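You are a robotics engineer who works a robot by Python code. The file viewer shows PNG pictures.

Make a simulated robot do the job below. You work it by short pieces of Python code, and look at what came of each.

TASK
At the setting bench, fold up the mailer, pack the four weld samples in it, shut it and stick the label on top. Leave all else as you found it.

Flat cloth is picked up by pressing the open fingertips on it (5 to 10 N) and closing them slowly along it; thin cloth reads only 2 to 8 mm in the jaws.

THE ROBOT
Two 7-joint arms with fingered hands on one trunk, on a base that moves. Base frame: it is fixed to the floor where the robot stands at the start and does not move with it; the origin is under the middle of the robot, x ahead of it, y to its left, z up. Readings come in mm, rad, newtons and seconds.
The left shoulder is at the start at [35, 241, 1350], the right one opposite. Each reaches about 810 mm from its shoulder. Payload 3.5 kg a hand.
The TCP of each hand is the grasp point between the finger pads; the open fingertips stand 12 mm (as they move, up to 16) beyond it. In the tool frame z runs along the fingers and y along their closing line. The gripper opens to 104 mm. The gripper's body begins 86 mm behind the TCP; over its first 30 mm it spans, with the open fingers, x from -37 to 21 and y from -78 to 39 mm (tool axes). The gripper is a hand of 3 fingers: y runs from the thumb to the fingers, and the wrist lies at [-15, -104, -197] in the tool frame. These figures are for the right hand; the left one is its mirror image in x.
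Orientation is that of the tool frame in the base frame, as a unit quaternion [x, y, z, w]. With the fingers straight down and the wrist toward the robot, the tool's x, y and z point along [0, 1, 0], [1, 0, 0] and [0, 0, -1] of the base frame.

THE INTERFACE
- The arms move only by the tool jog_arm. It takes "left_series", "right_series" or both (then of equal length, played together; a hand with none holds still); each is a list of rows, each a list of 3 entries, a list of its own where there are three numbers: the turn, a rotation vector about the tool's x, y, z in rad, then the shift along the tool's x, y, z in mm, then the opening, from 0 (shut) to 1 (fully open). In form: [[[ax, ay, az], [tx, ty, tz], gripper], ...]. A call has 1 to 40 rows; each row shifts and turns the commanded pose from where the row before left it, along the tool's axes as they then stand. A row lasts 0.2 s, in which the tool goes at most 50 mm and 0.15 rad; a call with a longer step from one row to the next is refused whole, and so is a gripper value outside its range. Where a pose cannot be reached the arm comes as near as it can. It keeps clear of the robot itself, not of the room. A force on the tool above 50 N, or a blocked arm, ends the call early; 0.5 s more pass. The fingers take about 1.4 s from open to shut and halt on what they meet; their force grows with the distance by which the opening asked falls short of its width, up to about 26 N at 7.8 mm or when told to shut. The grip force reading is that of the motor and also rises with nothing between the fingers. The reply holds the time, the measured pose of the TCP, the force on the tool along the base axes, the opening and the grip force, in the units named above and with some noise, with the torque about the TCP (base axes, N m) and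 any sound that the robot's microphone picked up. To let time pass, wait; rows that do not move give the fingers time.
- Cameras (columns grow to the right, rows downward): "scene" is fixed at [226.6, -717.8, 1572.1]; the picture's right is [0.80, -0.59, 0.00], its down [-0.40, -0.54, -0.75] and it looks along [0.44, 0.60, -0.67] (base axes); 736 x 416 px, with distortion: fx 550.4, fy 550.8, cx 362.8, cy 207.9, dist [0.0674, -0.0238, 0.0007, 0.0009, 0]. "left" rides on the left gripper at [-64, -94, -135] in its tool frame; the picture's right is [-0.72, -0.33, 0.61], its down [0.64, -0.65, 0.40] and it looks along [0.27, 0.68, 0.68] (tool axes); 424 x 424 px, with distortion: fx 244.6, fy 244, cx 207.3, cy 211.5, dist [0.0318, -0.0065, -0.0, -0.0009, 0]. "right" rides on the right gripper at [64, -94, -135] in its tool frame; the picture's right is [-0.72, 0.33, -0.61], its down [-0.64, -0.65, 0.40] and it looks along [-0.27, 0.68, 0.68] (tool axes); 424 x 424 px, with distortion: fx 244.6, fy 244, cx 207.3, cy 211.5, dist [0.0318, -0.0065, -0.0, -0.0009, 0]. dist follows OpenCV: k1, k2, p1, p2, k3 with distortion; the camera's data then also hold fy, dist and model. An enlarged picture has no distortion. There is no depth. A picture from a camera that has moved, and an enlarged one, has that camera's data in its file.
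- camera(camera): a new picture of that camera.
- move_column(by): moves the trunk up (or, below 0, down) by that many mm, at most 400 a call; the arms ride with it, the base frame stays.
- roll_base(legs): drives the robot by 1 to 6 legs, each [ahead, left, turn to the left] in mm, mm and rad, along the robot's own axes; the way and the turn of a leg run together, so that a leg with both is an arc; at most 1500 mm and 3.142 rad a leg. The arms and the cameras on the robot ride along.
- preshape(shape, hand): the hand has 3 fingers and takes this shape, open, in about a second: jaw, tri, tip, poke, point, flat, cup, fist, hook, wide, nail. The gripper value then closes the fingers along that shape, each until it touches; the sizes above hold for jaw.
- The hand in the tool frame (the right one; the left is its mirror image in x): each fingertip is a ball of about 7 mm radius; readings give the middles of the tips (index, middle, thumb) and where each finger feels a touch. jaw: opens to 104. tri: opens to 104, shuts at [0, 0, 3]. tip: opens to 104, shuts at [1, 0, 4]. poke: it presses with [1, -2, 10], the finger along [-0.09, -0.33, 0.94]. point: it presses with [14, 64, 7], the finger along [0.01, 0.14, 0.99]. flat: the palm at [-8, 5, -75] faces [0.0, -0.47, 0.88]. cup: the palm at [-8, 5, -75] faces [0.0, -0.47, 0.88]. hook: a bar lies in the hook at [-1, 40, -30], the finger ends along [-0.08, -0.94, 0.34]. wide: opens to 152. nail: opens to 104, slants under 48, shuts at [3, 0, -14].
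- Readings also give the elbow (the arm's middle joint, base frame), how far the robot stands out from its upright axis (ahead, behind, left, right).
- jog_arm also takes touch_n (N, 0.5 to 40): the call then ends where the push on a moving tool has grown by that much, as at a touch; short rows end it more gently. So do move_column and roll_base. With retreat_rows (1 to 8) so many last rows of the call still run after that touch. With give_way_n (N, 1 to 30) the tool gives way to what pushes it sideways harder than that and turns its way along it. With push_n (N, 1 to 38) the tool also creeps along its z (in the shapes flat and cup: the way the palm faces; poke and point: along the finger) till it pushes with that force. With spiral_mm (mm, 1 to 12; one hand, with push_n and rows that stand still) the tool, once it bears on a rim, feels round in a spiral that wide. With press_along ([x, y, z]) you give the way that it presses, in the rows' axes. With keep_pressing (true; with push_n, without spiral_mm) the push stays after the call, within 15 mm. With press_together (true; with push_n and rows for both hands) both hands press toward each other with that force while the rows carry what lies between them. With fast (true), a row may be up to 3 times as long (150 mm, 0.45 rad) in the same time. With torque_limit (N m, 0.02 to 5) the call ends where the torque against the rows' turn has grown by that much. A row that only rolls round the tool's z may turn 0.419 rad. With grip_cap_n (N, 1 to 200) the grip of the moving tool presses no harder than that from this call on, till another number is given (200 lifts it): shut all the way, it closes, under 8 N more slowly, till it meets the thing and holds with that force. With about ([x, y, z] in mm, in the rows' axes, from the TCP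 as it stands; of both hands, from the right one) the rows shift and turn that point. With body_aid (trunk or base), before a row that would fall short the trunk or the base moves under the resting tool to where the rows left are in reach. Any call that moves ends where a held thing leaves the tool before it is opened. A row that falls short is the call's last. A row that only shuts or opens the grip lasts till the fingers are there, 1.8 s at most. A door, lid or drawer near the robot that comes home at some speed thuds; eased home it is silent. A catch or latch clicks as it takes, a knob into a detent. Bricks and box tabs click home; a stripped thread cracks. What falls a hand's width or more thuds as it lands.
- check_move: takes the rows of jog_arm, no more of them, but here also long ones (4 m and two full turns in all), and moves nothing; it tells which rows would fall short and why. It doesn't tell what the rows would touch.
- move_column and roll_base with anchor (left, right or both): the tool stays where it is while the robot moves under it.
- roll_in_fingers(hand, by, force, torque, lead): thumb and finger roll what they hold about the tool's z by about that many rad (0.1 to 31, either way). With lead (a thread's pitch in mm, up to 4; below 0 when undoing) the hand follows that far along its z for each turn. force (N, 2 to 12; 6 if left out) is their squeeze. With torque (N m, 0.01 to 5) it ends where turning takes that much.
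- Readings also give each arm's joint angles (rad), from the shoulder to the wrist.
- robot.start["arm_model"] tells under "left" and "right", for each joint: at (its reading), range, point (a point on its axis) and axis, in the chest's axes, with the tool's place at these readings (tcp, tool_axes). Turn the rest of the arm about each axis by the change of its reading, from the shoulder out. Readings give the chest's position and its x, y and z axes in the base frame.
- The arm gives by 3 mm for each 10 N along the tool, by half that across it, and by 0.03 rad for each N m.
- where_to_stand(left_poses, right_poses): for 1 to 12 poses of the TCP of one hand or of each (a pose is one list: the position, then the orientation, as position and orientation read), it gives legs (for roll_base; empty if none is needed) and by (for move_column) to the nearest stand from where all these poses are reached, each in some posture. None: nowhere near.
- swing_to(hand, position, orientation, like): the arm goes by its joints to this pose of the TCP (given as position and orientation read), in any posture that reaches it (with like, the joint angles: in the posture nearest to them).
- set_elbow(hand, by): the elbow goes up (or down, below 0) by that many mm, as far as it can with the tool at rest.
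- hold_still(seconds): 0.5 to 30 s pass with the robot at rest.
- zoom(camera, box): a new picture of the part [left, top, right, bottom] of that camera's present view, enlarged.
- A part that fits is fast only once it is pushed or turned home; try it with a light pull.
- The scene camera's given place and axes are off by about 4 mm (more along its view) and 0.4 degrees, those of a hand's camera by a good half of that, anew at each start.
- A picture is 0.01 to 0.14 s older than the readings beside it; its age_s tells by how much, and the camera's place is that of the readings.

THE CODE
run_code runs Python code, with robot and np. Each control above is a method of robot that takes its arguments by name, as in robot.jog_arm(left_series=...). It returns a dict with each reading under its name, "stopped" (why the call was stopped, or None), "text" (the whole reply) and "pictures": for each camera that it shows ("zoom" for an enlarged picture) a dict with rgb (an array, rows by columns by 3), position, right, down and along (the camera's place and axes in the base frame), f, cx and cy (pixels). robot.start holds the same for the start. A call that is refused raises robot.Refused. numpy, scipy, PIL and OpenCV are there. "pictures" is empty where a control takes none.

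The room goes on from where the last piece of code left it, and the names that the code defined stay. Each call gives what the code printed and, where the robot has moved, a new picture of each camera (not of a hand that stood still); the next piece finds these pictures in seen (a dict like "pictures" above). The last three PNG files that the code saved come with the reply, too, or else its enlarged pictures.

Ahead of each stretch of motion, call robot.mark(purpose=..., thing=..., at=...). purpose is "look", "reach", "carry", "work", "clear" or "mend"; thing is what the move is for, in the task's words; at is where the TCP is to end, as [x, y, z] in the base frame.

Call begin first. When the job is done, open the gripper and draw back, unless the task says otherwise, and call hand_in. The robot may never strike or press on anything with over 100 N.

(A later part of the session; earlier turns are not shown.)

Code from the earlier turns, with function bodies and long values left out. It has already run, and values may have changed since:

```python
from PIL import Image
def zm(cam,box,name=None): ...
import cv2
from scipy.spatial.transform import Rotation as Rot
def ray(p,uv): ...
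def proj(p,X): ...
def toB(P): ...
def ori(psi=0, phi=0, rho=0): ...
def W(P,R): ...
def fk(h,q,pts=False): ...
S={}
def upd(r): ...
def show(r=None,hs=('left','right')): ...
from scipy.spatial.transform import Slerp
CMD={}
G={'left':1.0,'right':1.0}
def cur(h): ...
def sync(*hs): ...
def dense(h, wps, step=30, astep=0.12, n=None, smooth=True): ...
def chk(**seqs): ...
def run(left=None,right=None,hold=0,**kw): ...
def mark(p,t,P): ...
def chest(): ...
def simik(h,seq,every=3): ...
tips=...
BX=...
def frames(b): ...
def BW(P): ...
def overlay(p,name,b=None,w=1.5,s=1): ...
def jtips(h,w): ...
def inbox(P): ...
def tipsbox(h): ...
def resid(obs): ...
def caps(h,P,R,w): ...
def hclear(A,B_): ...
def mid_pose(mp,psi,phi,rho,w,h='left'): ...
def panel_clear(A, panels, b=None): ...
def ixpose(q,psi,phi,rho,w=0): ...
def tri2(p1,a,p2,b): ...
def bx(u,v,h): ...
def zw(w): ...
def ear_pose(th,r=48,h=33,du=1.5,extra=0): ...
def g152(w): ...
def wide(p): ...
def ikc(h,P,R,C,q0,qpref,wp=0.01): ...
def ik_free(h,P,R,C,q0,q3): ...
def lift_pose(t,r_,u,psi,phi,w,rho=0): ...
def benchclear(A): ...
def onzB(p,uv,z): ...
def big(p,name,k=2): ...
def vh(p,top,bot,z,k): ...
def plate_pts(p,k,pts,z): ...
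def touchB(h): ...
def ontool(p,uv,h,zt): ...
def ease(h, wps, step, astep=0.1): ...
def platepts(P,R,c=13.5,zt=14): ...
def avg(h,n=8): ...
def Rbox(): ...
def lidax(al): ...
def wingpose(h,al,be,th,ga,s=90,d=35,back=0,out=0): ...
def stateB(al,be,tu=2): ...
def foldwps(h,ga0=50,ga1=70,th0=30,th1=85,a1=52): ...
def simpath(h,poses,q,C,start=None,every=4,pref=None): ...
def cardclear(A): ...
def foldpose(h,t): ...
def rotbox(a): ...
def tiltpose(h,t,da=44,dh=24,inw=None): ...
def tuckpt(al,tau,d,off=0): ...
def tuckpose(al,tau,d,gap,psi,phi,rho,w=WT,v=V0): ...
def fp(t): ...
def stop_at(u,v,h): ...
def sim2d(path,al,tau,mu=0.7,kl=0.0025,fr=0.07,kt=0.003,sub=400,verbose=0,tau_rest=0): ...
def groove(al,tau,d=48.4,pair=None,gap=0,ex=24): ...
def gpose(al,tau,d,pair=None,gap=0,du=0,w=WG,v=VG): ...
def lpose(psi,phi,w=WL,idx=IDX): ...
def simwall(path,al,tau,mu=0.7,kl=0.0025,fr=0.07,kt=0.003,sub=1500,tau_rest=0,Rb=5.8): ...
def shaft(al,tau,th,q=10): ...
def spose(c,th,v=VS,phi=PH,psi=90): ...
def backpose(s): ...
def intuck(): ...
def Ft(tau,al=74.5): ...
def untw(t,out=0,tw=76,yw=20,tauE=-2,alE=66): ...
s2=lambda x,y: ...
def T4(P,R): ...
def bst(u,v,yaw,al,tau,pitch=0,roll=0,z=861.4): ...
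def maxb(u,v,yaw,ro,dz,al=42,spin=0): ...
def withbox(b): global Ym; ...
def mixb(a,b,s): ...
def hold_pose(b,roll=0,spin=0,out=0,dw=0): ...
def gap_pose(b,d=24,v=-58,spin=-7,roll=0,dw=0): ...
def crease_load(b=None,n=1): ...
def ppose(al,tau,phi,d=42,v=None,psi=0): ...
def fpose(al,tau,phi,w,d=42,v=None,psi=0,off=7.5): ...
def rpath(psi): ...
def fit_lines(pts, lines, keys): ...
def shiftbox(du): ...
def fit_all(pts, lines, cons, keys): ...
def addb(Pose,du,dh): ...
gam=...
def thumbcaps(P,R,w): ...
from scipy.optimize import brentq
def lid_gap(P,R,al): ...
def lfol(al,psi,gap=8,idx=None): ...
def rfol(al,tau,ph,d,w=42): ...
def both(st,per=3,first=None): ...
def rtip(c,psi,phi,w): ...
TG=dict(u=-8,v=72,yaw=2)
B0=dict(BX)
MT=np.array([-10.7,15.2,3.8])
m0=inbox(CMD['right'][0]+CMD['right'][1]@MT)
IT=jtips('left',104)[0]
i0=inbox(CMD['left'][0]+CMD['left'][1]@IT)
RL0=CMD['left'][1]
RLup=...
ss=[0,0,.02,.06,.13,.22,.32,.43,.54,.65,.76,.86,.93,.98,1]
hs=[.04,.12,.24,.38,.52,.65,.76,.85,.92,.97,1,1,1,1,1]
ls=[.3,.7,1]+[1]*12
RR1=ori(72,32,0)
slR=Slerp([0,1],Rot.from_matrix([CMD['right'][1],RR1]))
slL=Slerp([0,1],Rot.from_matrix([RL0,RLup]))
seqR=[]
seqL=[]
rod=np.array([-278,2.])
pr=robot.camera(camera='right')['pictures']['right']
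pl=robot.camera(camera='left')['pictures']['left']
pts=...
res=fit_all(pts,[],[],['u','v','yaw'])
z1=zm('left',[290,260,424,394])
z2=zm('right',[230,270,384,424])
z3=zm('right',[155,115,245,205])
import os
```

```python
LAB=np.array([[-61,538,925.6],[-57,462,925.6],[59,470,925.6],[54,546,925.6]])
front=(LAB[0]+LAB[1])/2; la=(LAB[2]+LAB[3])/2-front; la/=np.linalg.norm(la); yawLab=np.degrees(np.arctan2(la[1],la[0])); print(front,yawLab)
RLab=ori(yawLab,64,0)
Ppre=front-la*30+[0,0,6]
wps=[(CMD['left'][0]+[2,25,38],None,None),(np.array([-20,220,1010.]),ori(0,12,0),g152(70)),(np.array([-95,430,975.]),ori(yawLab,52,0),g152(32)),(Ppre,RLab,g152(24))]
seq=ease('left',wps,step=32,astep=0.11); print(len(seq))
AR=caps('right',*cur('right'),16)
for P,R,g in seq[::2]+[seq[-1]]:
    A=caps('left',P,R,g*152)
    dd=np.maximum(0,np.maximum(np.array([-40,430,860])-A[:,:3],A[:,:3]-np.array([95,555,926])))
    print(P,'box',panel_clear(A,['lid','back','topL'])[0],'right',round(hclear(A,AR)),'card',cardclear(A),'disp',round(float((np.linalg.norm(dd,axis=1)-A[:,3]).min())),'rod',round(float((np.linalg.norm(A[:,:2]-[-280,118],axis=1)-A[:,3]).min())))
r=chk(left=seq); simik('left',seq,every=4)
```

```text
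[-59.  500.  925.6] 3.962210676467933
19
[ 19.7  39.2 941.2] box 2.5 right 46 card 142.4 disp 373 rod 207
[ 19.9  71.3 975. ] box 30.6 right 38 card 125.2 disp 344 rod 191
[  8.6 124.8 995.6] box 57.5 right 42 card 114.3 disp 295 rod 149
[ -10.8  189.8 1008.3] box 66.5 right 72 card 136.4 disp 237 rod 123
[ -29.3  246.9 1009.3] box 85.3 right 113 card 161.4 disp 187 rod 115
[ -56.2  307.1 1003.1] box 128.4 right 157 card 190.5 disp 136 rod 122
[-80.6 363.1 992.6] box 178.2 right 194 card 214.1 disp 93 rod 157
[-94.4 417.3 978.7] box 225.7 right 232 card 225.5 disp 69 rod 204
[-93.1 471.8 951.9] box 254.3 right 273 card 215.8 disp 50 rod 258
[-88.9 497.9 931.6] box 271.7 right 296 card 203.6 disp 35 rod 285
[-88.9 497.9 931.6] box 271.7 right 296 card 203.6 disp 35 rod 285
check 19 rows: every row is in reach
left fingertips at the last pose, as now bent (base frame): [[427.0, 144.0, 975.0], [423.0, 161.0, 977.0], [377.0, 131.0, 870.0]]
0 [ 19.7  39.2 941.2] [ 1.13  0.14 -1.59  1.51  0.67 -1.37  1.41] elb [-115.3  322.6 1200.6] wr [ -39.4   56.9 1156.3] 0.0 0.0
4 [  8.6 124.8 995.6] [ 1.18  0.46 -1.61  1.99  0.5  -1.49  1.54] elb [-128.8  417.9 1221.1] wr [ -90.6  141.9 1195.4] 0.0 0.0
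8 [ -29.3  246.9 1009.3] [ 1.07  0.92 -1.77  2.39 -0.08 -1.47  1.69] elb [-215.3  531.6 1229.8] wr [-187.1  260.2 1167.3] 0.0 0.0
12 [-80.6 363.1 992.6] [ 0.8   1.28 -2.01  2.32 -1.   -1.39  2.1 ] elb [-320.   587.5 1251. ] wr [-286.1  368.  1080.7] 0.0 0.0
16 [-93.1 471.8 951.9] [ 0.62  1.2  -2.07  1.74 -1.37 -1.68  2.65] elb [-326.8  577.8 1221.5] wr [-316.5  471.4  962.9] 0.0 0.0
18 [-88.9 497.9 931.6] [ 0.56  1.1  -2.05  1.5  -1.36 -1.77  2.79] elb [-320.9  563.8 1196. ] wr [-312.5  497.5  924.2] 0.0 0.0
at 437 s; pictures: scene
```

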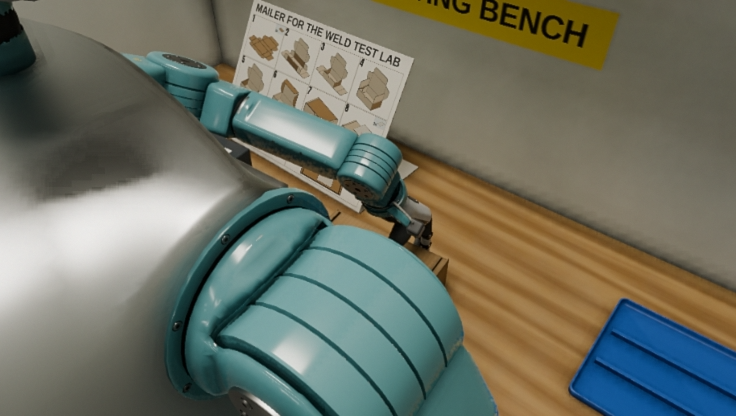

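```python
D=np.array([90.,0,0])
Pp=front+la*11
wps1=[(CMD['left'][0]+[2,25,38],None,None),(np.array([25,150,1000.]),ori(0,0,0),g152(80))]
wps2=[(np.array([-85,330,995.])+D,ori(0,32,0),g152(50)),(np.array([-98,450,965.])+D,ori(yawLab,56,0),g152(30)),(Ppre+D,RLab,g152(24)),(Pp+D,RLab,None)]
wps3=[(Pp+D+[-25,0,70],ori(yawLab,75,0),g152(2)),(np.array([-70,300,1010.])+D,ori(4,70,0),None),(np.array([-55,58,985.])+D,ori(4,64,0),None),(np.array([-50,58,943.])+D,ori(4,50,0),None)]
seq=dense('left',wps1+wps2+wps3,step=36,astep=0.12); print(len(seq))
r=chk(left=seq); simik('left',seq,every=4)
C=chest()
for seed in ([0,0.5,0.8,1.6,-0.6,1.0,0.3],[0,0.5,-0.8,1.6,0.6,1.0,-0.3],[0.2,0.3,0,1.5,0,1.0,0]):
    q,e,a=ikc('left',*W(Pp+D,RLab),C,np.array(seed),np.array(seed)); o=fk('left',q,True)[2]; print(np.round(q,2),round(e,1),toB(C[0]+C[1]@o[3]).round())
```

```text
32
check 32 rows: left hand would fall short: row 28, 29, 30, 31, 32 (row 28: the arm would meet the other arm; short by 19.0 mm and 0.0 rad; the last pose is in reach with the trunk moved by -100.0 mm; with body_aid the robot looks for a place from which the rows are in reach)
left fingertips at the last pose, as now bent (base frame): [[685.0, -238.0, 984.0], [681.0, -222.0, 984.0], [612.0, -260.0, 894.0]]
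0 [ 20.3  52.1 961.7] [ 1.17  0.19 -1.57  1.58  0.7  -1.41  1.4 ] elb [-111.9  337.9 1210.2] wr [ -38.8   69.8 1176.7] 0.0 0.0
4 [ 23.5 185.3 999.8] [ 1.16  0.66 -1.63  2.1   0.32 -1.42  1.56] elb [-157.2  471.5 1226.6] wr [-102.   200.3 1184.3] 0.0 0.0
8 [  5.2 328.  995.1] [ 0.93  1.15 -1.79  2.23 -0.56 -1.16  1.9 ] elb [-276.6  571.4 1243.1] wr [-187.1  343.  1108.3] 0.0 0.0
12 [ -7.4 463.2 958.2] [ 0.69  1.16 -1.89  1.7  -1.29 -1.42  2.61] elb [-308.1  572.7 1220.2] wr [-230.5  462.8  974.8] 0.0 0.0
16 [ 20.7 500.8 983.5] [ 0.67  1.07 -1.85  1.41 -1.39 -1.59  2.81] elb [-295.   558.7 1200.6] wr [-199.4  500.6  944. ] 0.0 0.0
20 [  18.3  394.1 1008.1] [ 0.7   1.01 -1.84  1.72 -1.36 -1.62  2.44] elb [-281.3  547.4 1190.3] wr [-202.1  393.7  970.2] 0.0 0.0
24 [  22.7  220.6 1008. ] [ 0.68  0.61 -1.79  1.78 -1.26 -1.67  2.01] elb [-234.8  458.5 1126. ] wr [-199.6  220.1  983.8] 0.0 0.0
28 [ 32.7  66.7 991.3] [ 0.64  0.14 -1.73  1.44 -1.16 -1.66  1.87] elb [-217.   323.2 1088.5] wr [-190.8   66.2  980.7] 0.0 0.0
31 [ 40.  58. 943.] [ 0.62  0.12 -1.65  1.43 -0.94 -1.53  1.84] elb [-219.8  317.3 1086.4] wr [-178.7   57.8  989.9] 0.0 0.0
[-0.1  0.2  0.5  1.2 -0.5  0.7  0.7] 0.0 [-392.  367. 1045.]
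[-0.1  0.7 -0.5  1.2  1.   0.9 -0.2] 0.0 [-388.  498. 1107.]
[-0.1  0.4  0.1  1.2  0.2  0.7  0.3] 0.0 [-408.  428. 1065.]
at 437 s; pictures: scene
```

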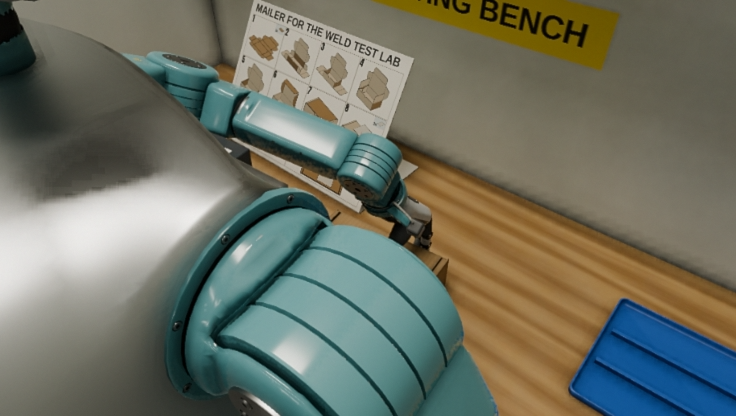

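```python
seq=ease('left',wps1,step=26,astep=0.11)
mark('clear','mailer',seq[-1][0]); run(left=seq)
mark('reach','label',seq[-1][0]-D)
upd(robot.roll_base(legs=[[-90,0,0]])); sync(); show()
wps2=[(np.array([-85,330,995.]),ori(0,32,0),g152(50)),(np.array([-98,450,965.]),ori(yawLab,56,0),g152(30)),(Ppre,RLab,g152(24))]
seq=ease('left',wps2,step=32,astep=0.115)
r=chk(left=seq)
if 'every row' in r['text'] and not S['r']['stopped']:
    mark('reach','label',Ppre); run(left=seq); show(hs=('left',))
    pl=robot.camera(camera='left')['pictures']['left']
    def labov(p,name,pts=None,k=2,g=0.8):
        im=(255*(np.asarray(p['rgb']).astype(float)/255)**g).astype(np.uint8); im=cv2.resize(im,None,fx=k,fy=k,interpolation=cv2.INTER_CUBIC)
        for x,y in (proj(p,BW(LAB if pts is None else np.array(pts)))+.5)*k-.5: cv2.circle(im,(int(round(x)),int(round(y))),4,(0,255,0),1,cv2.LINE_AA)
        Image.fromarray(im).save(name)
    labov(pl,'l.png')
    zc=zm('scene',[215,0,435,220*416//736+0]) if False else zm('scene',[200,60,460,207]); big(zc,'zc.png',2)
```

```text
t 440.8 stopped: None
left P [-64.3 147.6 995.6] z [ 0.   -0.01 -1.  ] y [1.   0.01 0.  ] F [0.  0.1 0.3] T [-0.04  0.05 -0.02] w 79.6 g 0.0
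   elbow [-227.1  441.  1222.8] q [ 1.19  0.53 -1.6   1.99  0.48 -1.44  1.54]
right P [-193.1  109.2  901.6] z [ 0.16  0.51 -0.85] y [0.27 0.8  0.53] F [ 0.7 -0.   0.1] T [0.03 0.02 0.01] w 16.7 g 0.1
   elbow [-414.3 -290.1 1061.5] q [ 0.15  0.46 -0.9   1.78  1.2  -0.43 -0.9 ]
check 14 rows: every row is in reach
left fingertips at the last pose, as now bent (base frame): [[423.0, 144.0, 973.0], [417.0, 160.0, 973.0], [381.0, 135.0, 888.0]]
t 444.1 stopped: None
left P [-89.6 498.4 930.4] z [ 0.9   0.06 -0.44] y [0.44 0.03 0.9 ] F [-1.1 -0.1  0.3] T [-0.03 -0.01  0.02] w 24.7 g 0.1
   elbow [-391.3  553.6 1185.7] q [ 0.6   1.05 -1.84  1.37 -1.36 -1.5   2.83]
   > left joints allow a turn about the tool's z of: [2.443, -4.538]
at 444 s; pictures: scene, right, left, l.png, zc.png
```

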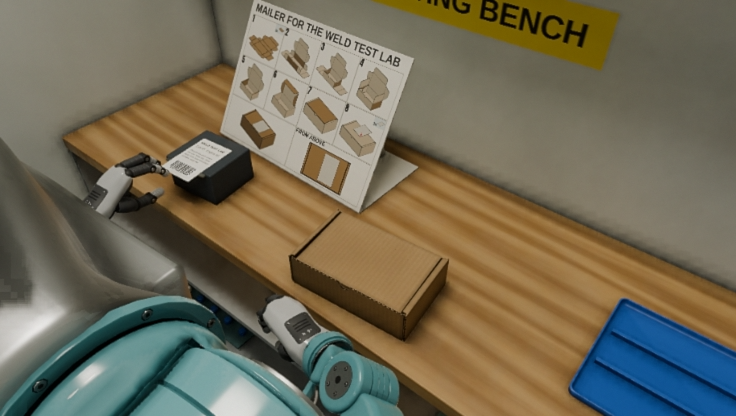

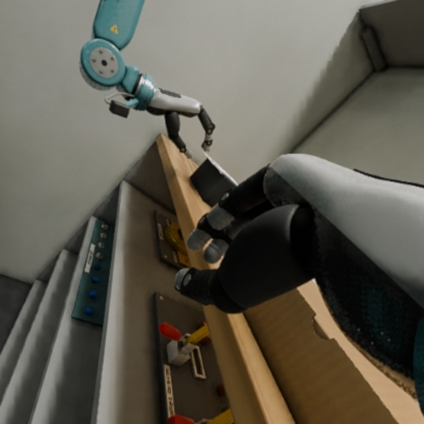

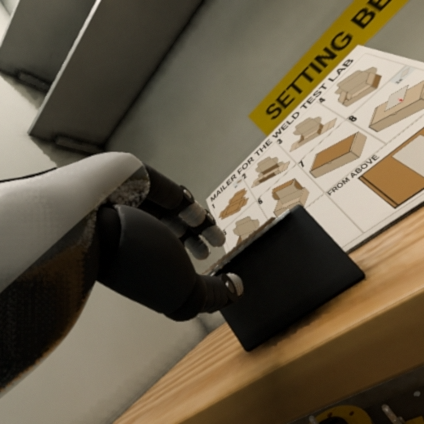

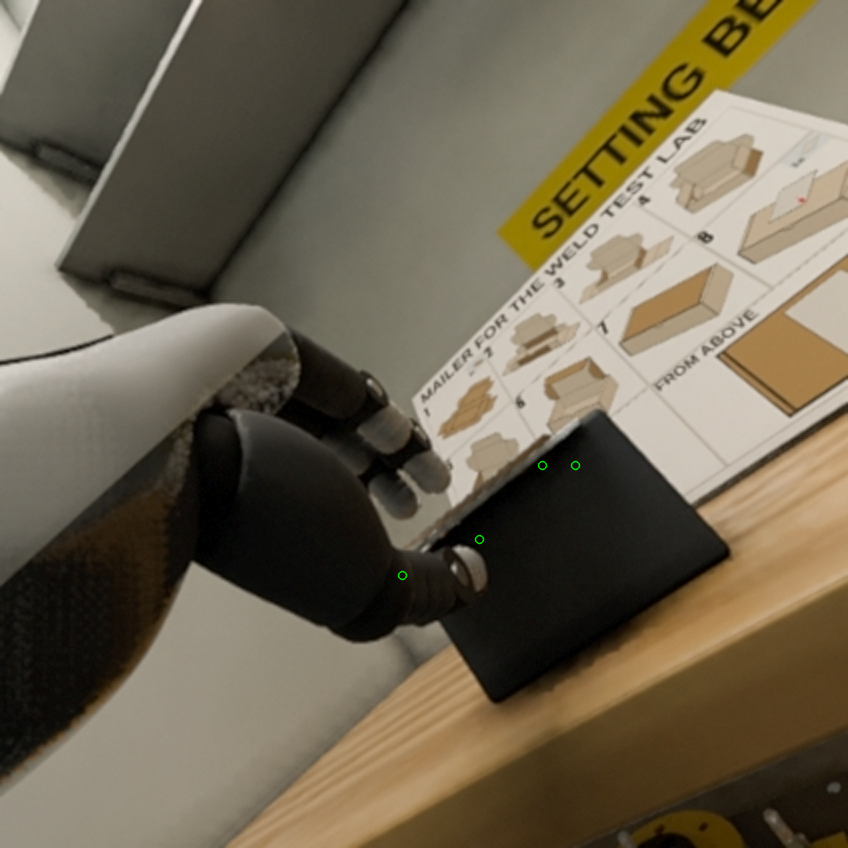

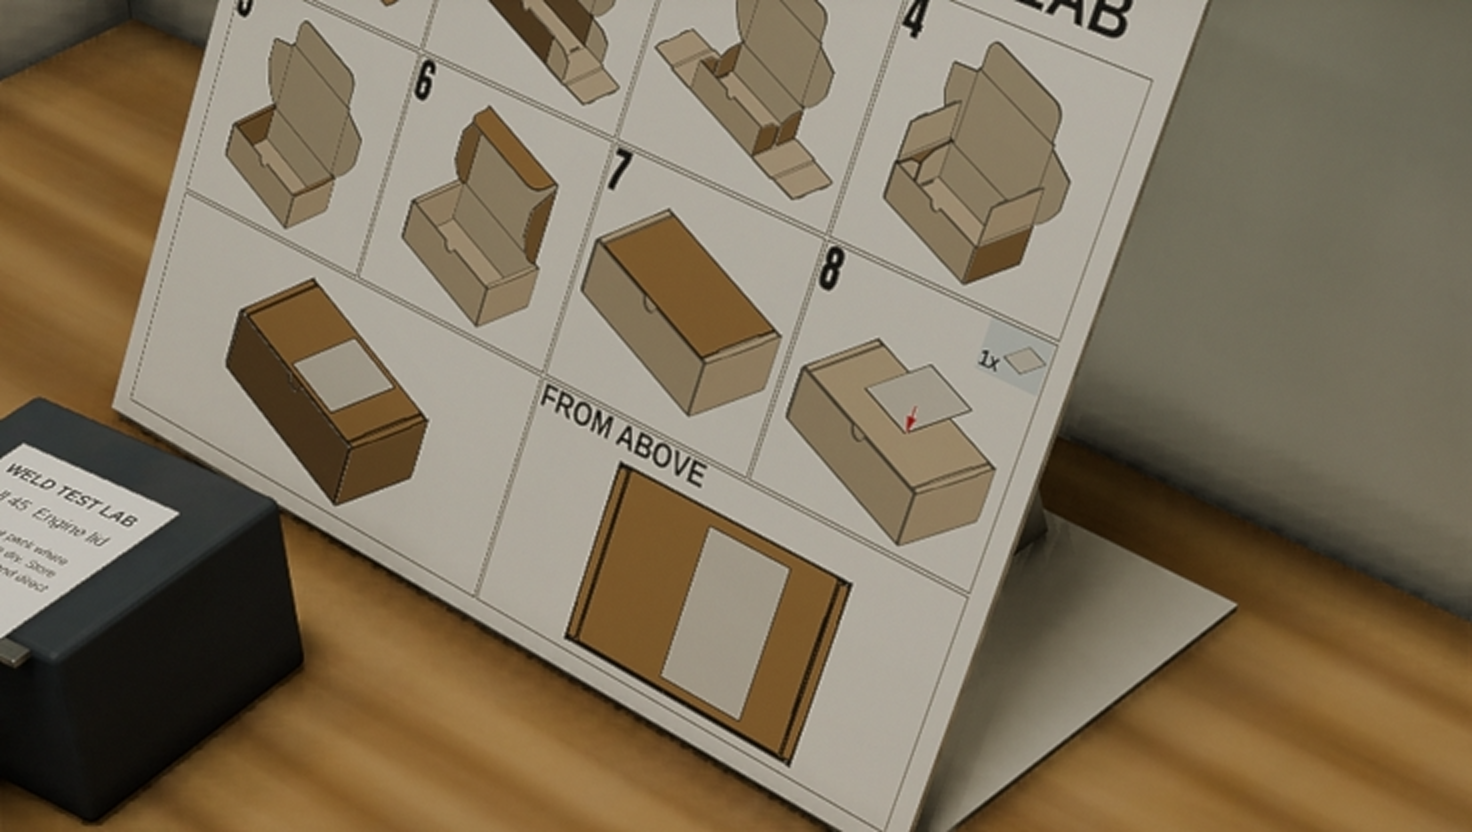

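```python
zs=zm('scene',[120,120,260,199]); labov(zs,'zs.png',g=1)
zl=zm('left',[180,185,310,315]); labov(zl,'zl.png',g=0.7)
zr=zm('right',[170,125,240,195]); labov(zr,'zr.png',g=0.8)
```

```text
at 444 s; pictures: zs.png, zl.png, zr.png
```

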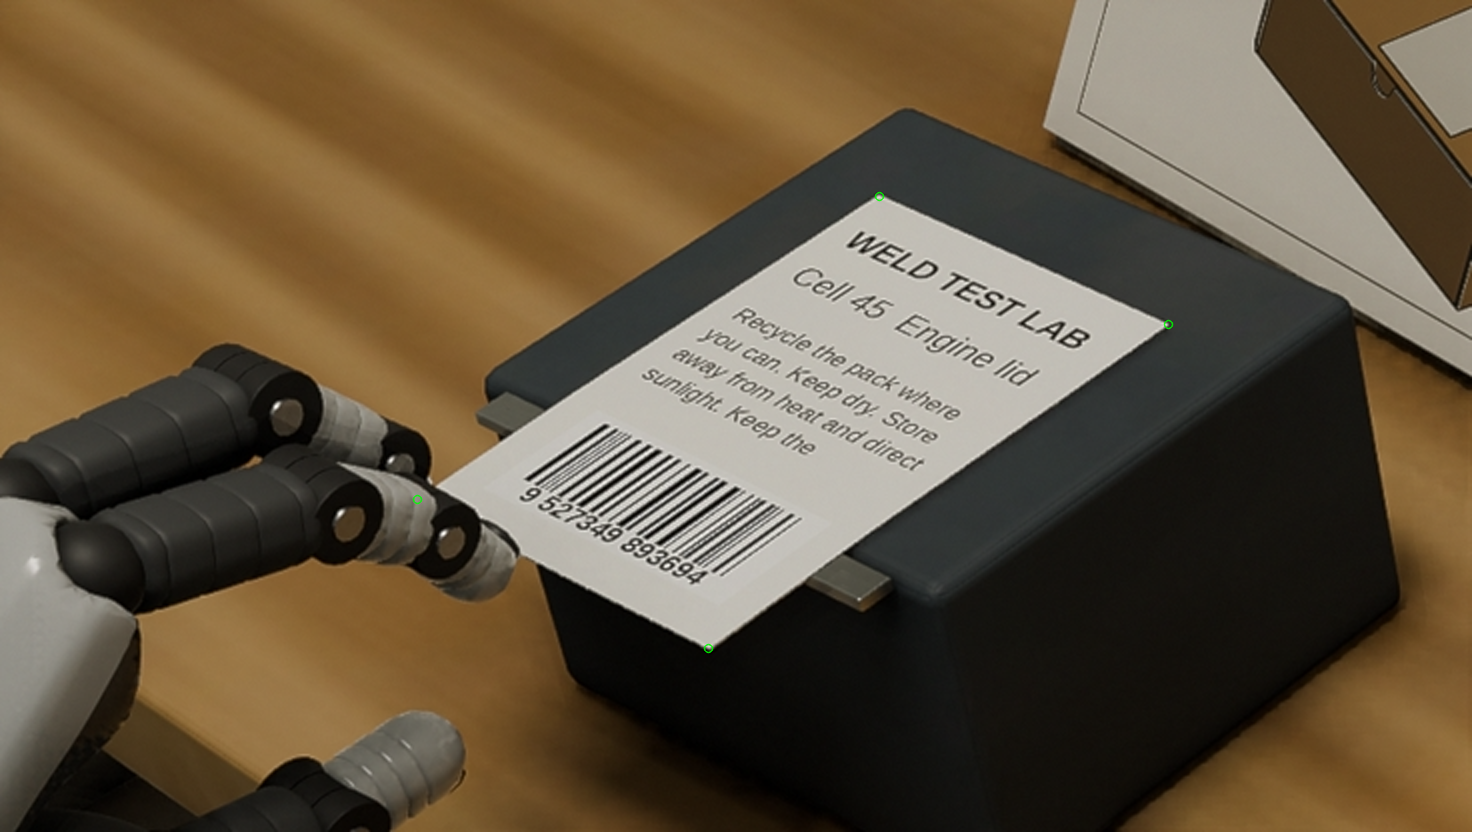

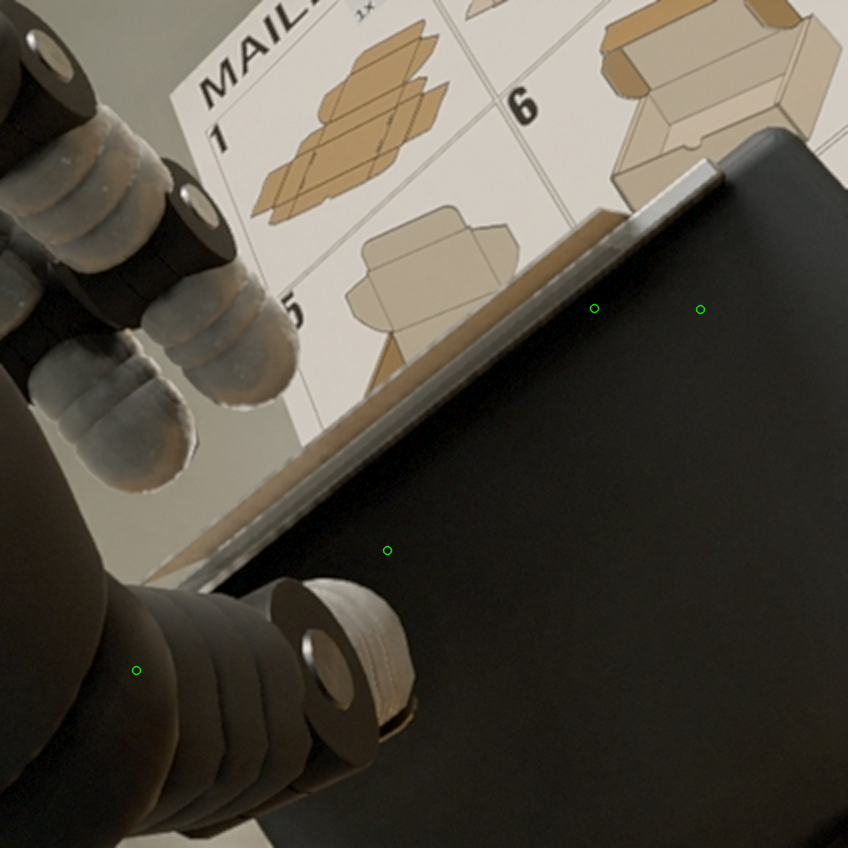

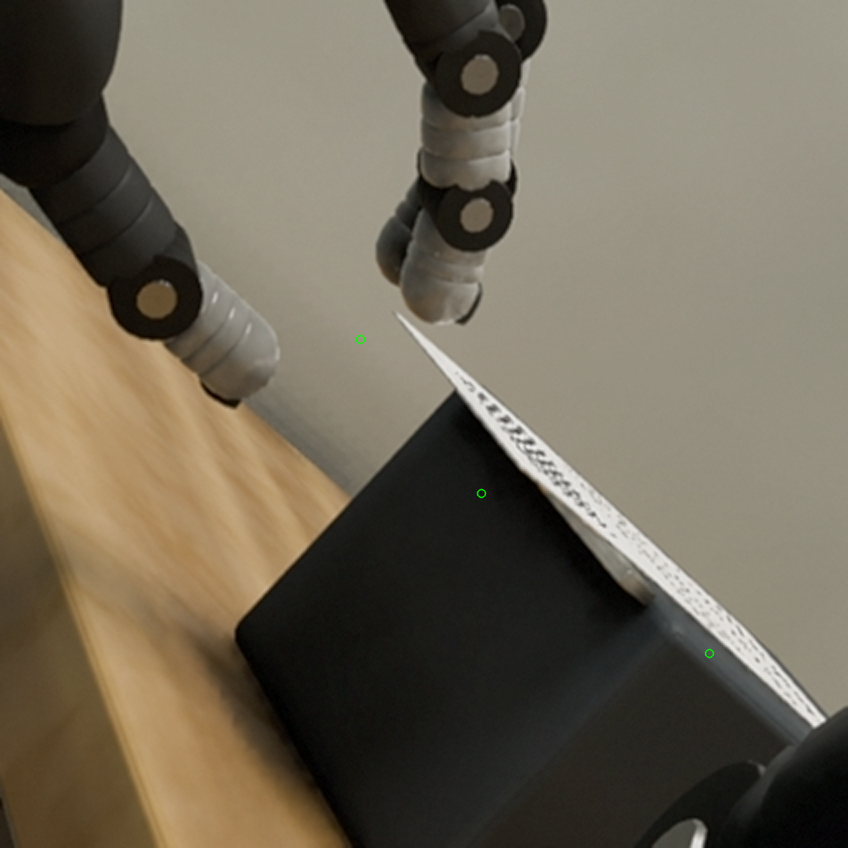

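```python
def triN(obs):
    A_=np.zeros((3,3)); b_=np.zeros(3)
    for p,uv,w in obs:
        a,d=ray(p,uv); M=w*(np.eye(3)-np.outer(d,d)); A_+=M; b_+=M@a
    X=np.linalg.solve(A_,b_); return toB(X),[round(float(np.linalg.norm(np.cross(X-ray(p,uv)[0],ray(p,uv)[1]))),1) for p,uv,w in obs]
FR,e=triN([(zs,s2(708,648),1),(zl,s2(603,208),4),(zr,s2(527,473),1)]); print(FR,e)
FL,e=triN([(zs,s2(418,498),1),(zr,s2(393,311),1)]); print(FL,e)
def onz(p,uv,z):
    a,d=ray(p,uv); return toB(a+d*(z-a[2])/d[2])
zL_=FR[2]
cs=np.array([onz(zs,s2(*uv),zL_) for uv in [(418,498),(708,648),(1168,324),(879,196)]]); print(cs)
print([round(float(np.linalg.norm(cs[i]-cs[(i+1)%4])),1) for i in range(4)])
print('plate corner',triN([(zs,s2(862,600),1),(zl,s2(704,159),4)]))
print('index tip seen',triN([(zs,s2(482,570),1),(zr,s2(440,287),1)]),tips('left'))
```

```text
[-59.9 453.1 933.6] [2.0, 0.1, 2.2]
[-65.7 526.7 934.6] [0.9, 0.9]
[[-65.9 528.3 933.6]
 [-62.2 453.  933.6]
 [ 52.2 460.8 933.6]
 [ 47.2 536.  933.6]]
[75.4, 114.6, 75.3, 113.4]
plate corner (array([-36.8, 443. , 933.5]), [0.6, 0.1])
index tip seen (array([-79.4, 487. , 945.8]), [0.9, 0.9]) [[-77.6 492.5 946.1]
 [-78.8 510.9 946.2]
 [-95.2 498.2 911.7]]
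at 444 s; pictures: none, as the robot has not moved
```

```python
LAB=cs+np.array([1.0,0,0.4]); front=(LAB[0]+LAB[1])/2
dL=cur('left')[0]-CMD['left'][0]; print(dL)
Ppin=front+la*12.5+[0,-0.5,0]-RLab@np.array([0,0,3.5])
seq=ease('left',[(Ppin-la*20-dL,RLab,None),(Ppin-dL,RLab,g152(20))],step=9)
r=chk(left=seq)
if 'every row' in r['text']:
    mark('reach','label',Ppin); run(left=seq)
    zr=zm('right',[170,125,240,195]); labov(zr,'zr0.png',g=0.8)
    show(hs=('left',)); print(tips('left'))
    if not isinstance(S['r'].get('left_touch'),list) or all(t is None or isinstance(t,str) for t in S['r']['left_touch']):
        run(left=[(*CMD['left'],0.0)],grip_cap_n=12); show(hs=('left',)); print(tips('left'),S['r']['left_fingertips'])
        zr=zm('right',[170,125,240,195]); labov(zr,'zr.png',g=0.8)
        zs=zm('scene',[120,120,260,199]); labov(zs,'zs.png',g=1)
```

```text
[-0.7  0.5 -1.2]
check 7 rows: every row is in reach
left fingertips at the last pose, as now bent (base frame): [[448.0, 143.0, 952.0], [442.0, 159.0, 952.0], [429.0, 142.0, 918.0]]
t 445.8 stopped: None
left P [-53.8 491.1 938.4] z [ 0.9   0.06 -0.44] y [0.44 0.03 0.9 ] F [0.  0.  0.8] T [ 0.02  0.   -0.02] w 19.0 g 0.1
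   elbow [-378.1  546.7 1183.7] q [ 0.65  1.02 -1.8   1.34 -1.35 -1.41  2.81]
   > left joints allow a turn about the tool's z of: [2.443, -4.712]
[[-41.9 485.4 952.7]
 [-43.7 502.6 952. ]
 [-58.7 490.7 921.6]]
t 447.3 stopped: None
left P [-53.5 491.8 938.6] z [ 0.9   0.06 -0.44] y [0.44 0.03 0.9 ] F [ 0.6 -0.6  2.9] T [-0.02 -0.11  0.06] w 0.1 g 12.3
   elbow [-378.1  546.7 1183.7] q [ 0.65  1.02 -1.8   1.34 -1.35 -1.42  2.81]
   > left_mean force: [-0.22, 0.22, 1.04]
   > left_touch: [[-6.9, 2.6, 5.6], [12.4, 1.9, 5.7], [-0.8, -0.9, -0.8]]
   > right_mean force: [-0.14, 0.0, 0.01]
   > left joints allow a turn about the tool's z of: [2.443, -4.712]
[[-47.6 484.3 942.1]
 [-48.9 503.3 943.1]
 [-53.1 490.3 932.7]] [[-7.8, 5.5, 3.3], [11.2, 6.4, 2.9], [-1.5, -5.1, 2.9]]
at 447 s; pictures: scene, left, zr0.png, zr.png, zs.png
```

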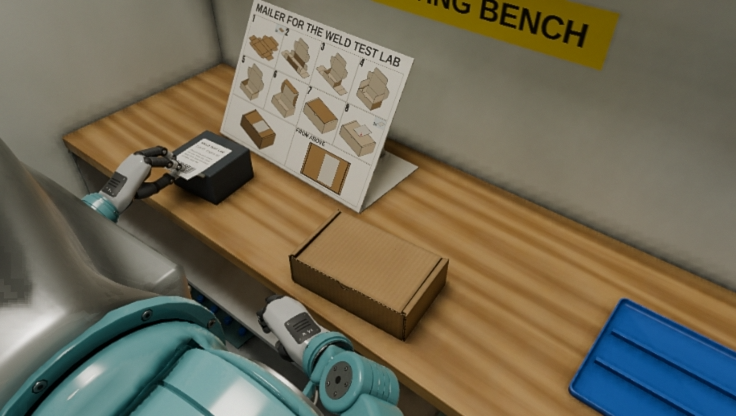

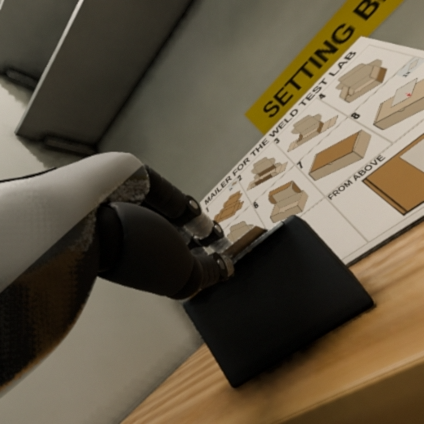

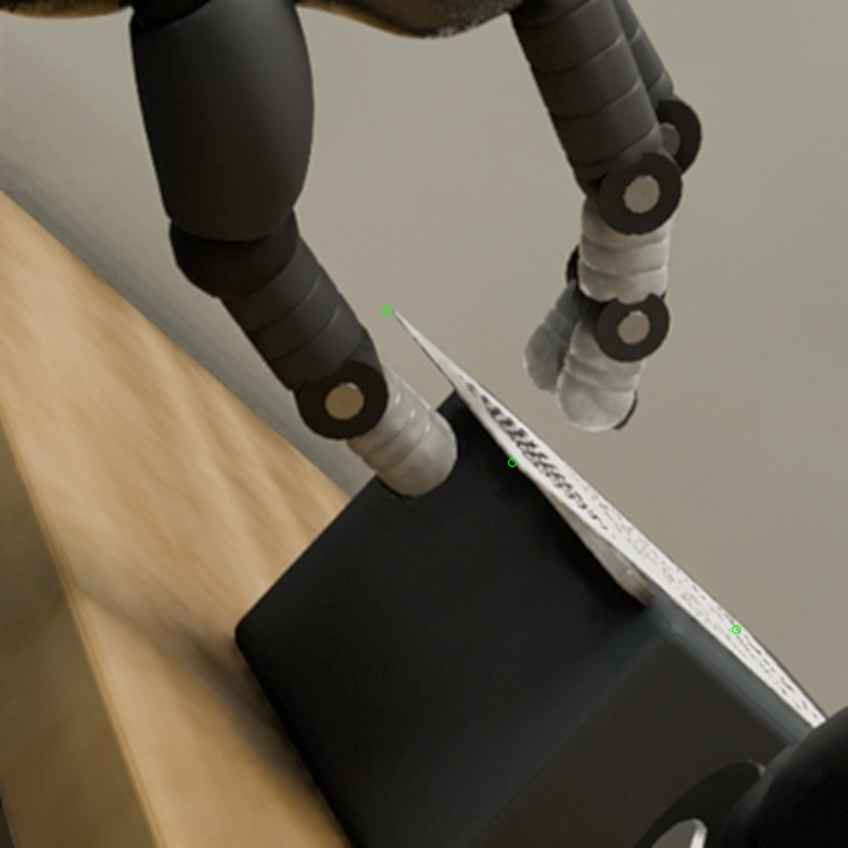

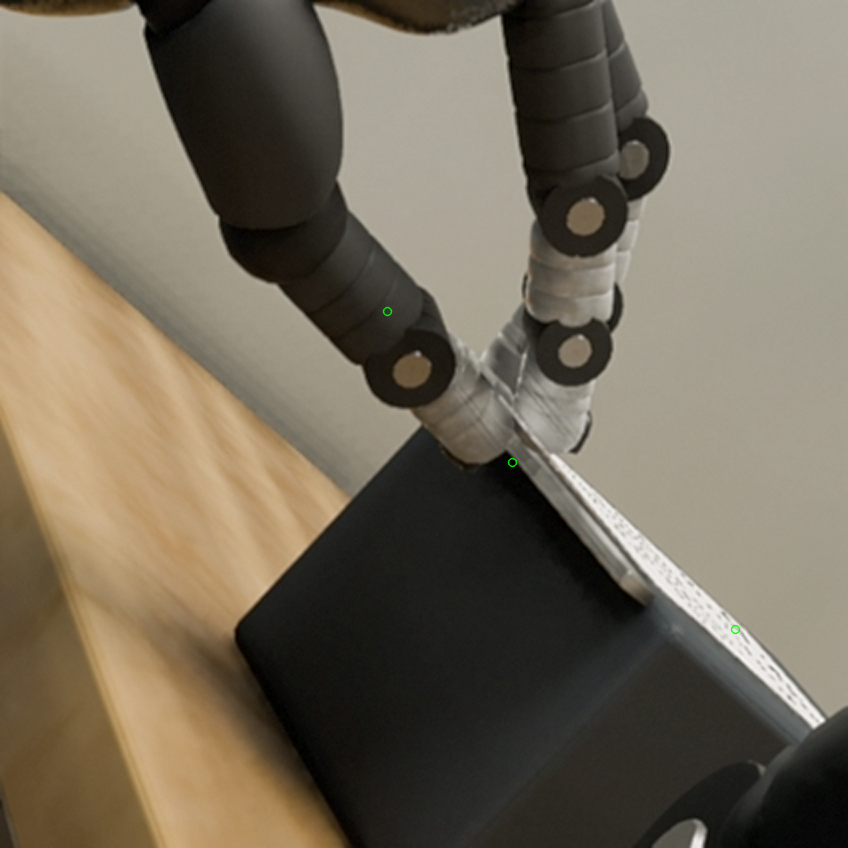

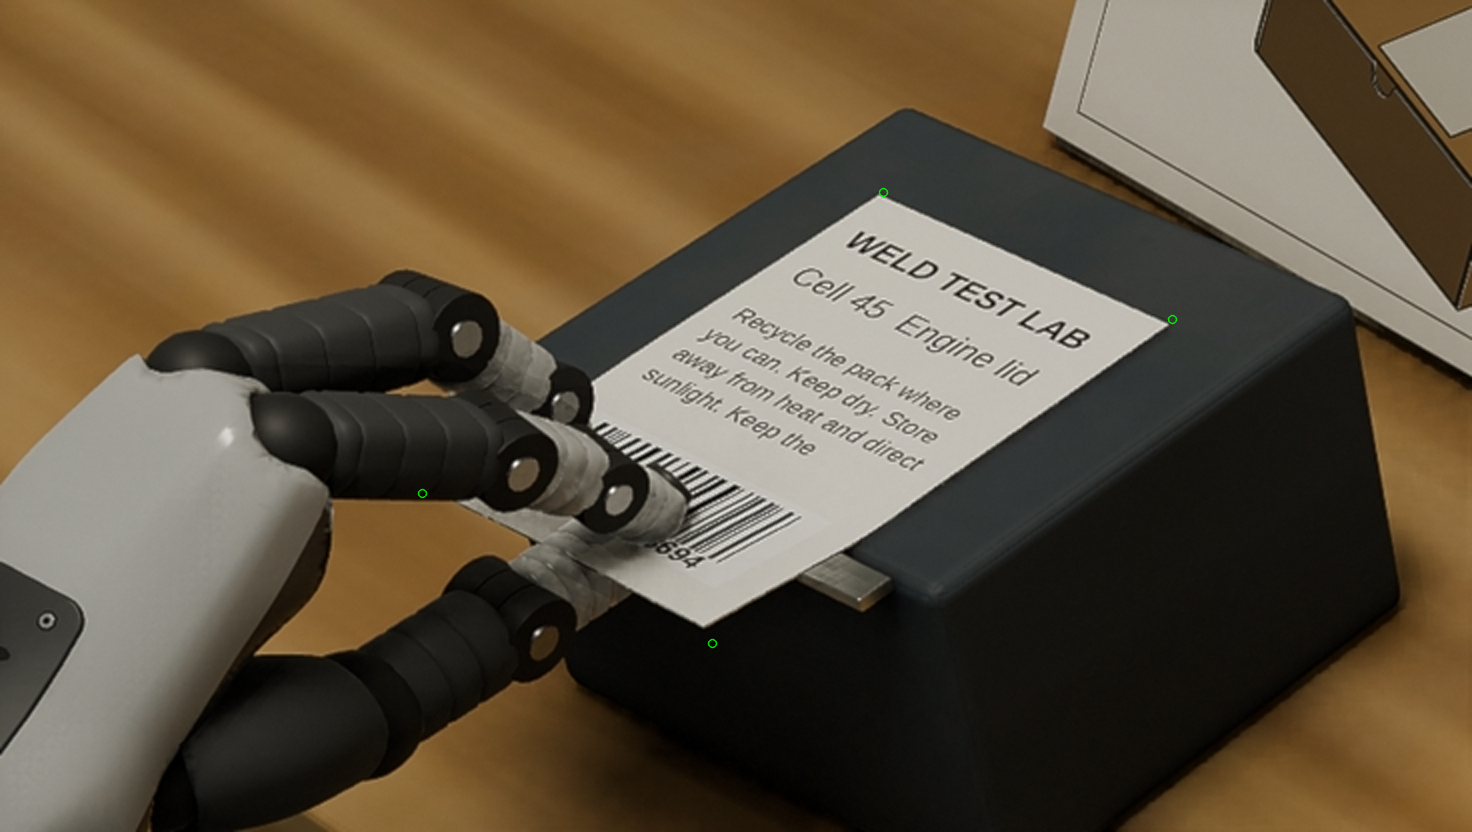

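```python
P0=CMD['left'][0].copy()
def peel(L,th=38): t=np.radians(th); return P0+la*L*(1-np.cos(t))+[0,0,L*np.sin(t)]
seq=ease('left',[(peel(45),None,0)],step=5)
mark('work','label',seq[-1][0]); run(left=seq,touch_n=6,hold=2)
show(hs=('left',)); print(tips('left'))
zr=zm('right',[165,115,255,205]); labov(zr,'zr.png',g=0.8)
zs=zm('scene',[120,105,280,195]); labov(zs,'zs.png',g=1)
```

```text
t 449.7 stopped: None
left P [-44.  491.7 964.6] z [ 0.9   0.06 -0.44] y [0.44 0.03 0.9 ] F [-0.5  0.4 -0.9] T [-0.05 -0.02  0.01] w 0.1 g 12.4
   elbow [-380.1  558.  1204.9] q [ 0.72  1.08 -1.82  1.45 -1.33 -1.38  2.76]
   > left_mean force: [-0.14, 0.02, 0.05]
   > left_touch: [[-5.8, 1.0, 3.2], [12.4, 0.9, 2.4], [-0.1, 0.1, 2.8]]
   > right_mean force: [-0.06, 0.02, 0.15]
   > left joints allow a turn about the tool's z of: [2.269, -4.538]
[[-37.3 486.1 967.5]
 [-39.4 503.2 968.2]
 [-43.9 491.6 959. ]]
at 450 s; pictures: scene, left, zr.png, zs.png
```

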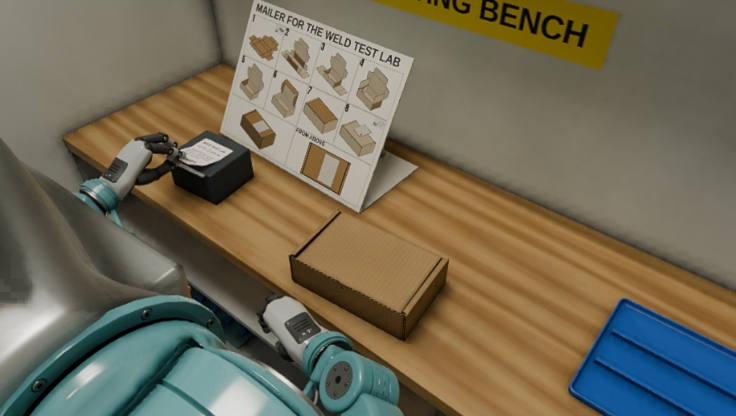

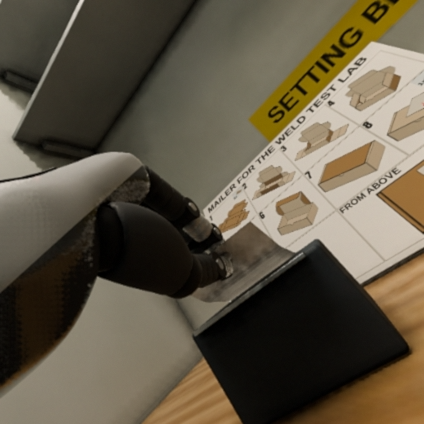

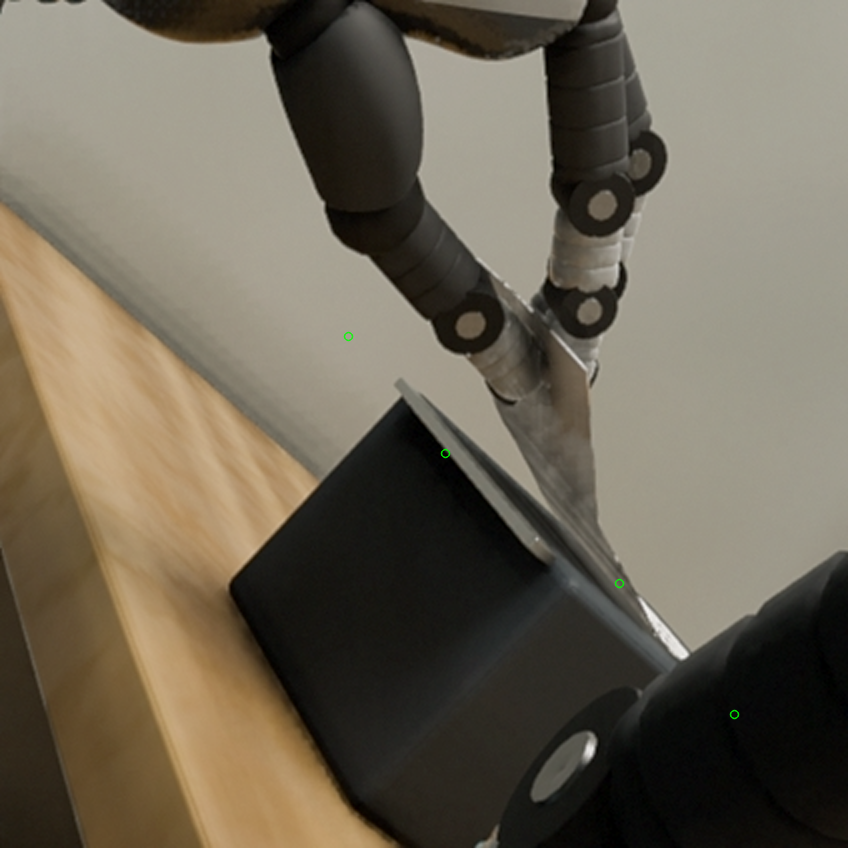

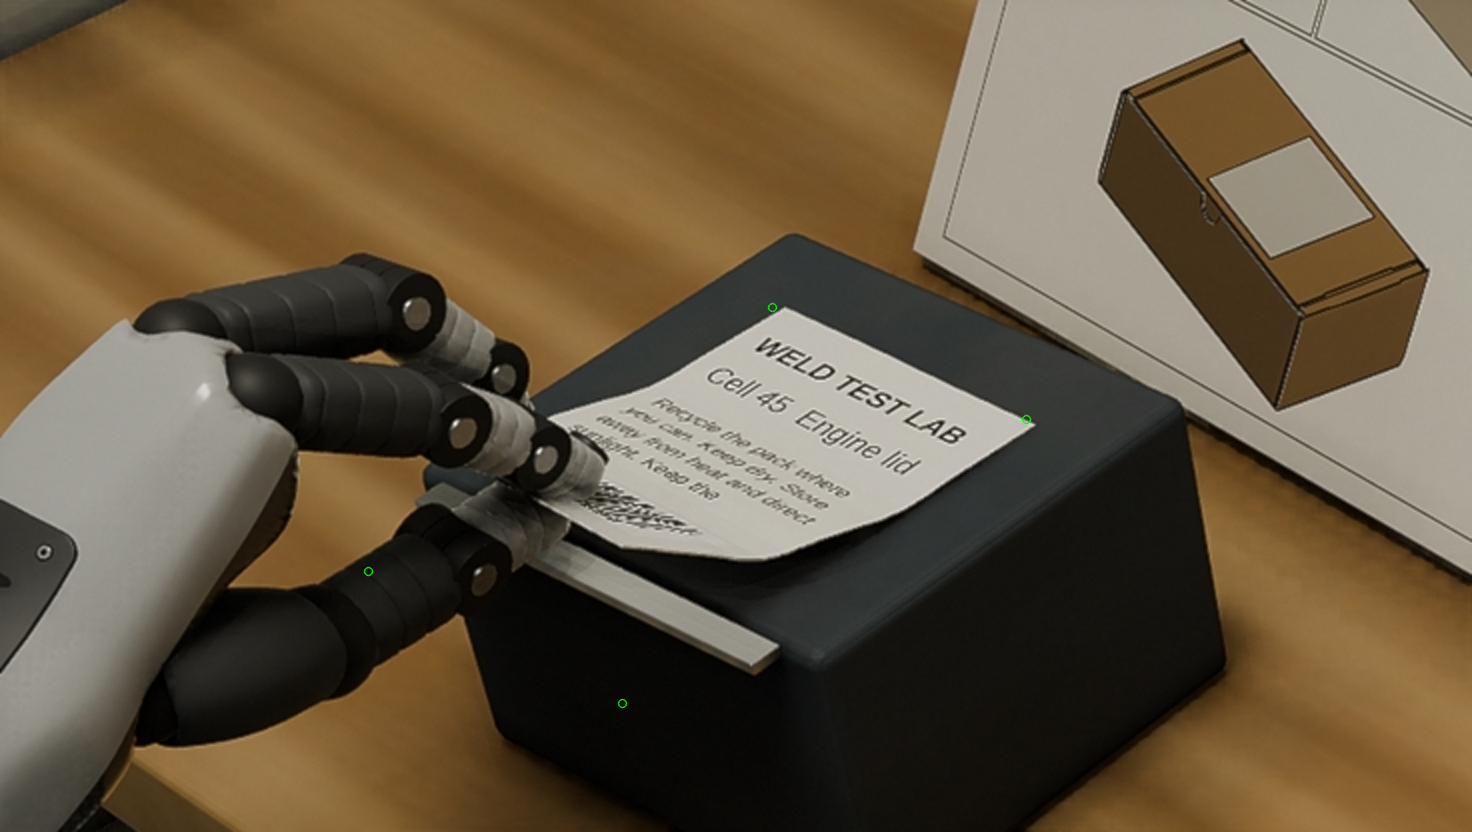

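```python
Ym=BX['yaw']; VL=-20
RLb=ori(Ym,64,0)
Pab=bx(-5,VL,190)
wL=[(CMD['left'][0]+[4,-2,55],None,0),(np.array([-34,440,1050.]),None,0),(np.array([-15,200,1056.]),RLb,0),(Pab,RLb,0)]
seqL=ease('left',wL,step=22)
RP=ori(Ym+80,0,0); Pst=bx(42,-135,135)
wR=[(np.array([-170,40,945.]),ori(76,22,0),g152(14)),(np.array([-70,-45,990.]),ori(80,8,0),g152(12)),(Pst,RP,g152(10))]
seqR=ease('right',wR,step=20)
print(len(seqL),len(seqR))
for i in range(0,len(seqL),3):
    a=seqL[i]; b=seqR[min(i,len(seqR)-1)]; AL=caps('left',a[0],a[1],0); AR=caps('right',b[0],b[1],12)
    print(a[0],b[0],'hands',round(hclear(AL,AR)),'R box',panel_clear(AR,['lid','front','topR'])[0],'card',cardclear(AL),'rod',round(float(min((np.linalg.norm(A[:,:2]-r_,axis=1)-A[:,3]).min() for A in (AL,AR) for r_ in ([-370,118],[-368,2])))))
# final poses
AL=caps('left',bx(-45,VL,84),ori(Ym,55,0),0); AR=caps('right',bx(42,VL,75),RP,10); print('final hands',hclear(AL,AR))
r=chk(left=seqL+[(bx(-45,VL,84),ori(Ym,55,0),0)],right=seqR+[seqR[-1]]*(len(seqL)-len(seqR))+[(bx(42,VL,75),RP,g152(10)/104)])
simik('right',seqR+[(bx(42,VL,75),RP,0),(bx(-50,VL,75),RP,0)],every=6)
```

```text
25 19
[-43.  491.  974.3] [-192.2  102.6  905.9] hands 260 R box 91.3 card 183.4 rod 51
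[ -38.6  485.6 1026.9] [-178.2   56.7  935.1] hands 297 R box 84.9 card 204.7 rod 90
[ -32.6  425.7 1050.9] [-152.2   13.3  959.4] hands 278 R box 69.9 card 210.9 rod 139
[ -26.8  362.2 1053.7] [-107.3  -29.6  981.3] hands 261 R box 55.2 card 207.1 rod 200
[ -21.5  298.1 1055.2] [-56.  -46.5 991.4] hands 230 R box 56.1 card 203.3 rod 177
[ -17.   233.3 1055.9] [ -0.3 -50.3 995.4] hands 209 R box 59.7 card 199.6 rod 132
[ -13.4  170.  1055.7] [ 45.7 -51.2 996.4] hands 167 R box 60.8 card 197.2 rod 101
[ -10.4  104.3 1053.6] [ 45.7 -51.2 996.4] hands 105 R box 60.8 card 204.7 rod 95
[  -8.9   60.4 1051.4] [ 45.7 -51.2 996.4] hands 66 R box 60.8 card 220.3 rod 106
final hands 56.39973424019858
check 26 rows: every row is in reach
left fingertips at the last pose, as now bent (base frame): [[567.0, -273.0, 947.0], [561.0, -258.0, 949.0], [559.0, -270.0, 940.0]]
right fingertips at the last pose, as now bent (base frame): [[635.0, -226.0, 932.0], [651.0, -223.0, 933.0], [646.0, -256.0, 933.0]]
0 [-192.2  102.6  905.9] [ 0.15  0.48 -0.88  1.82  1.17 -0.46 -0.86] elb [-412.8 -296.6 1065.6] wr [-235.7  -84.5 1020.6] 0.0 0.0
6 [-152.2   13.3  959.4] [ 0.34  0.68 -0.78  1.97  1.22 -0.82 -0.66] elb [-367.4 -349.9 1109.5] wr [-174.1 -147.5 1113.4] 0.0 0.0
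12 [-56.  -46.5 991.4] [ 0.69  0.63 -0.78  1.66  1.39 -1.15 -0.78] elb [-289.2 -336.4 1149. ] wr [ -62.2 -174.6 1174.7] 0.0 0.0
18 [ 45.7 -51.2 996.4] [ 1.02  0.36 -0.85  1.03  1.41 -1.31 -1.07] elb [-211.  -259.2 1192.6] wr [  49.5 -156.7 1193.6] 0.0 0.0
20 [-53.8  57.4 936.4] [ 0.78  0.31 -0.97  1.41  1.15 -1.14 -0.7 ] elb [-251.8 -242.1 1132.3] wr [ -50.   -48.1 1133.6] 0.0 0.0
at 450 s; pictures: scene
```

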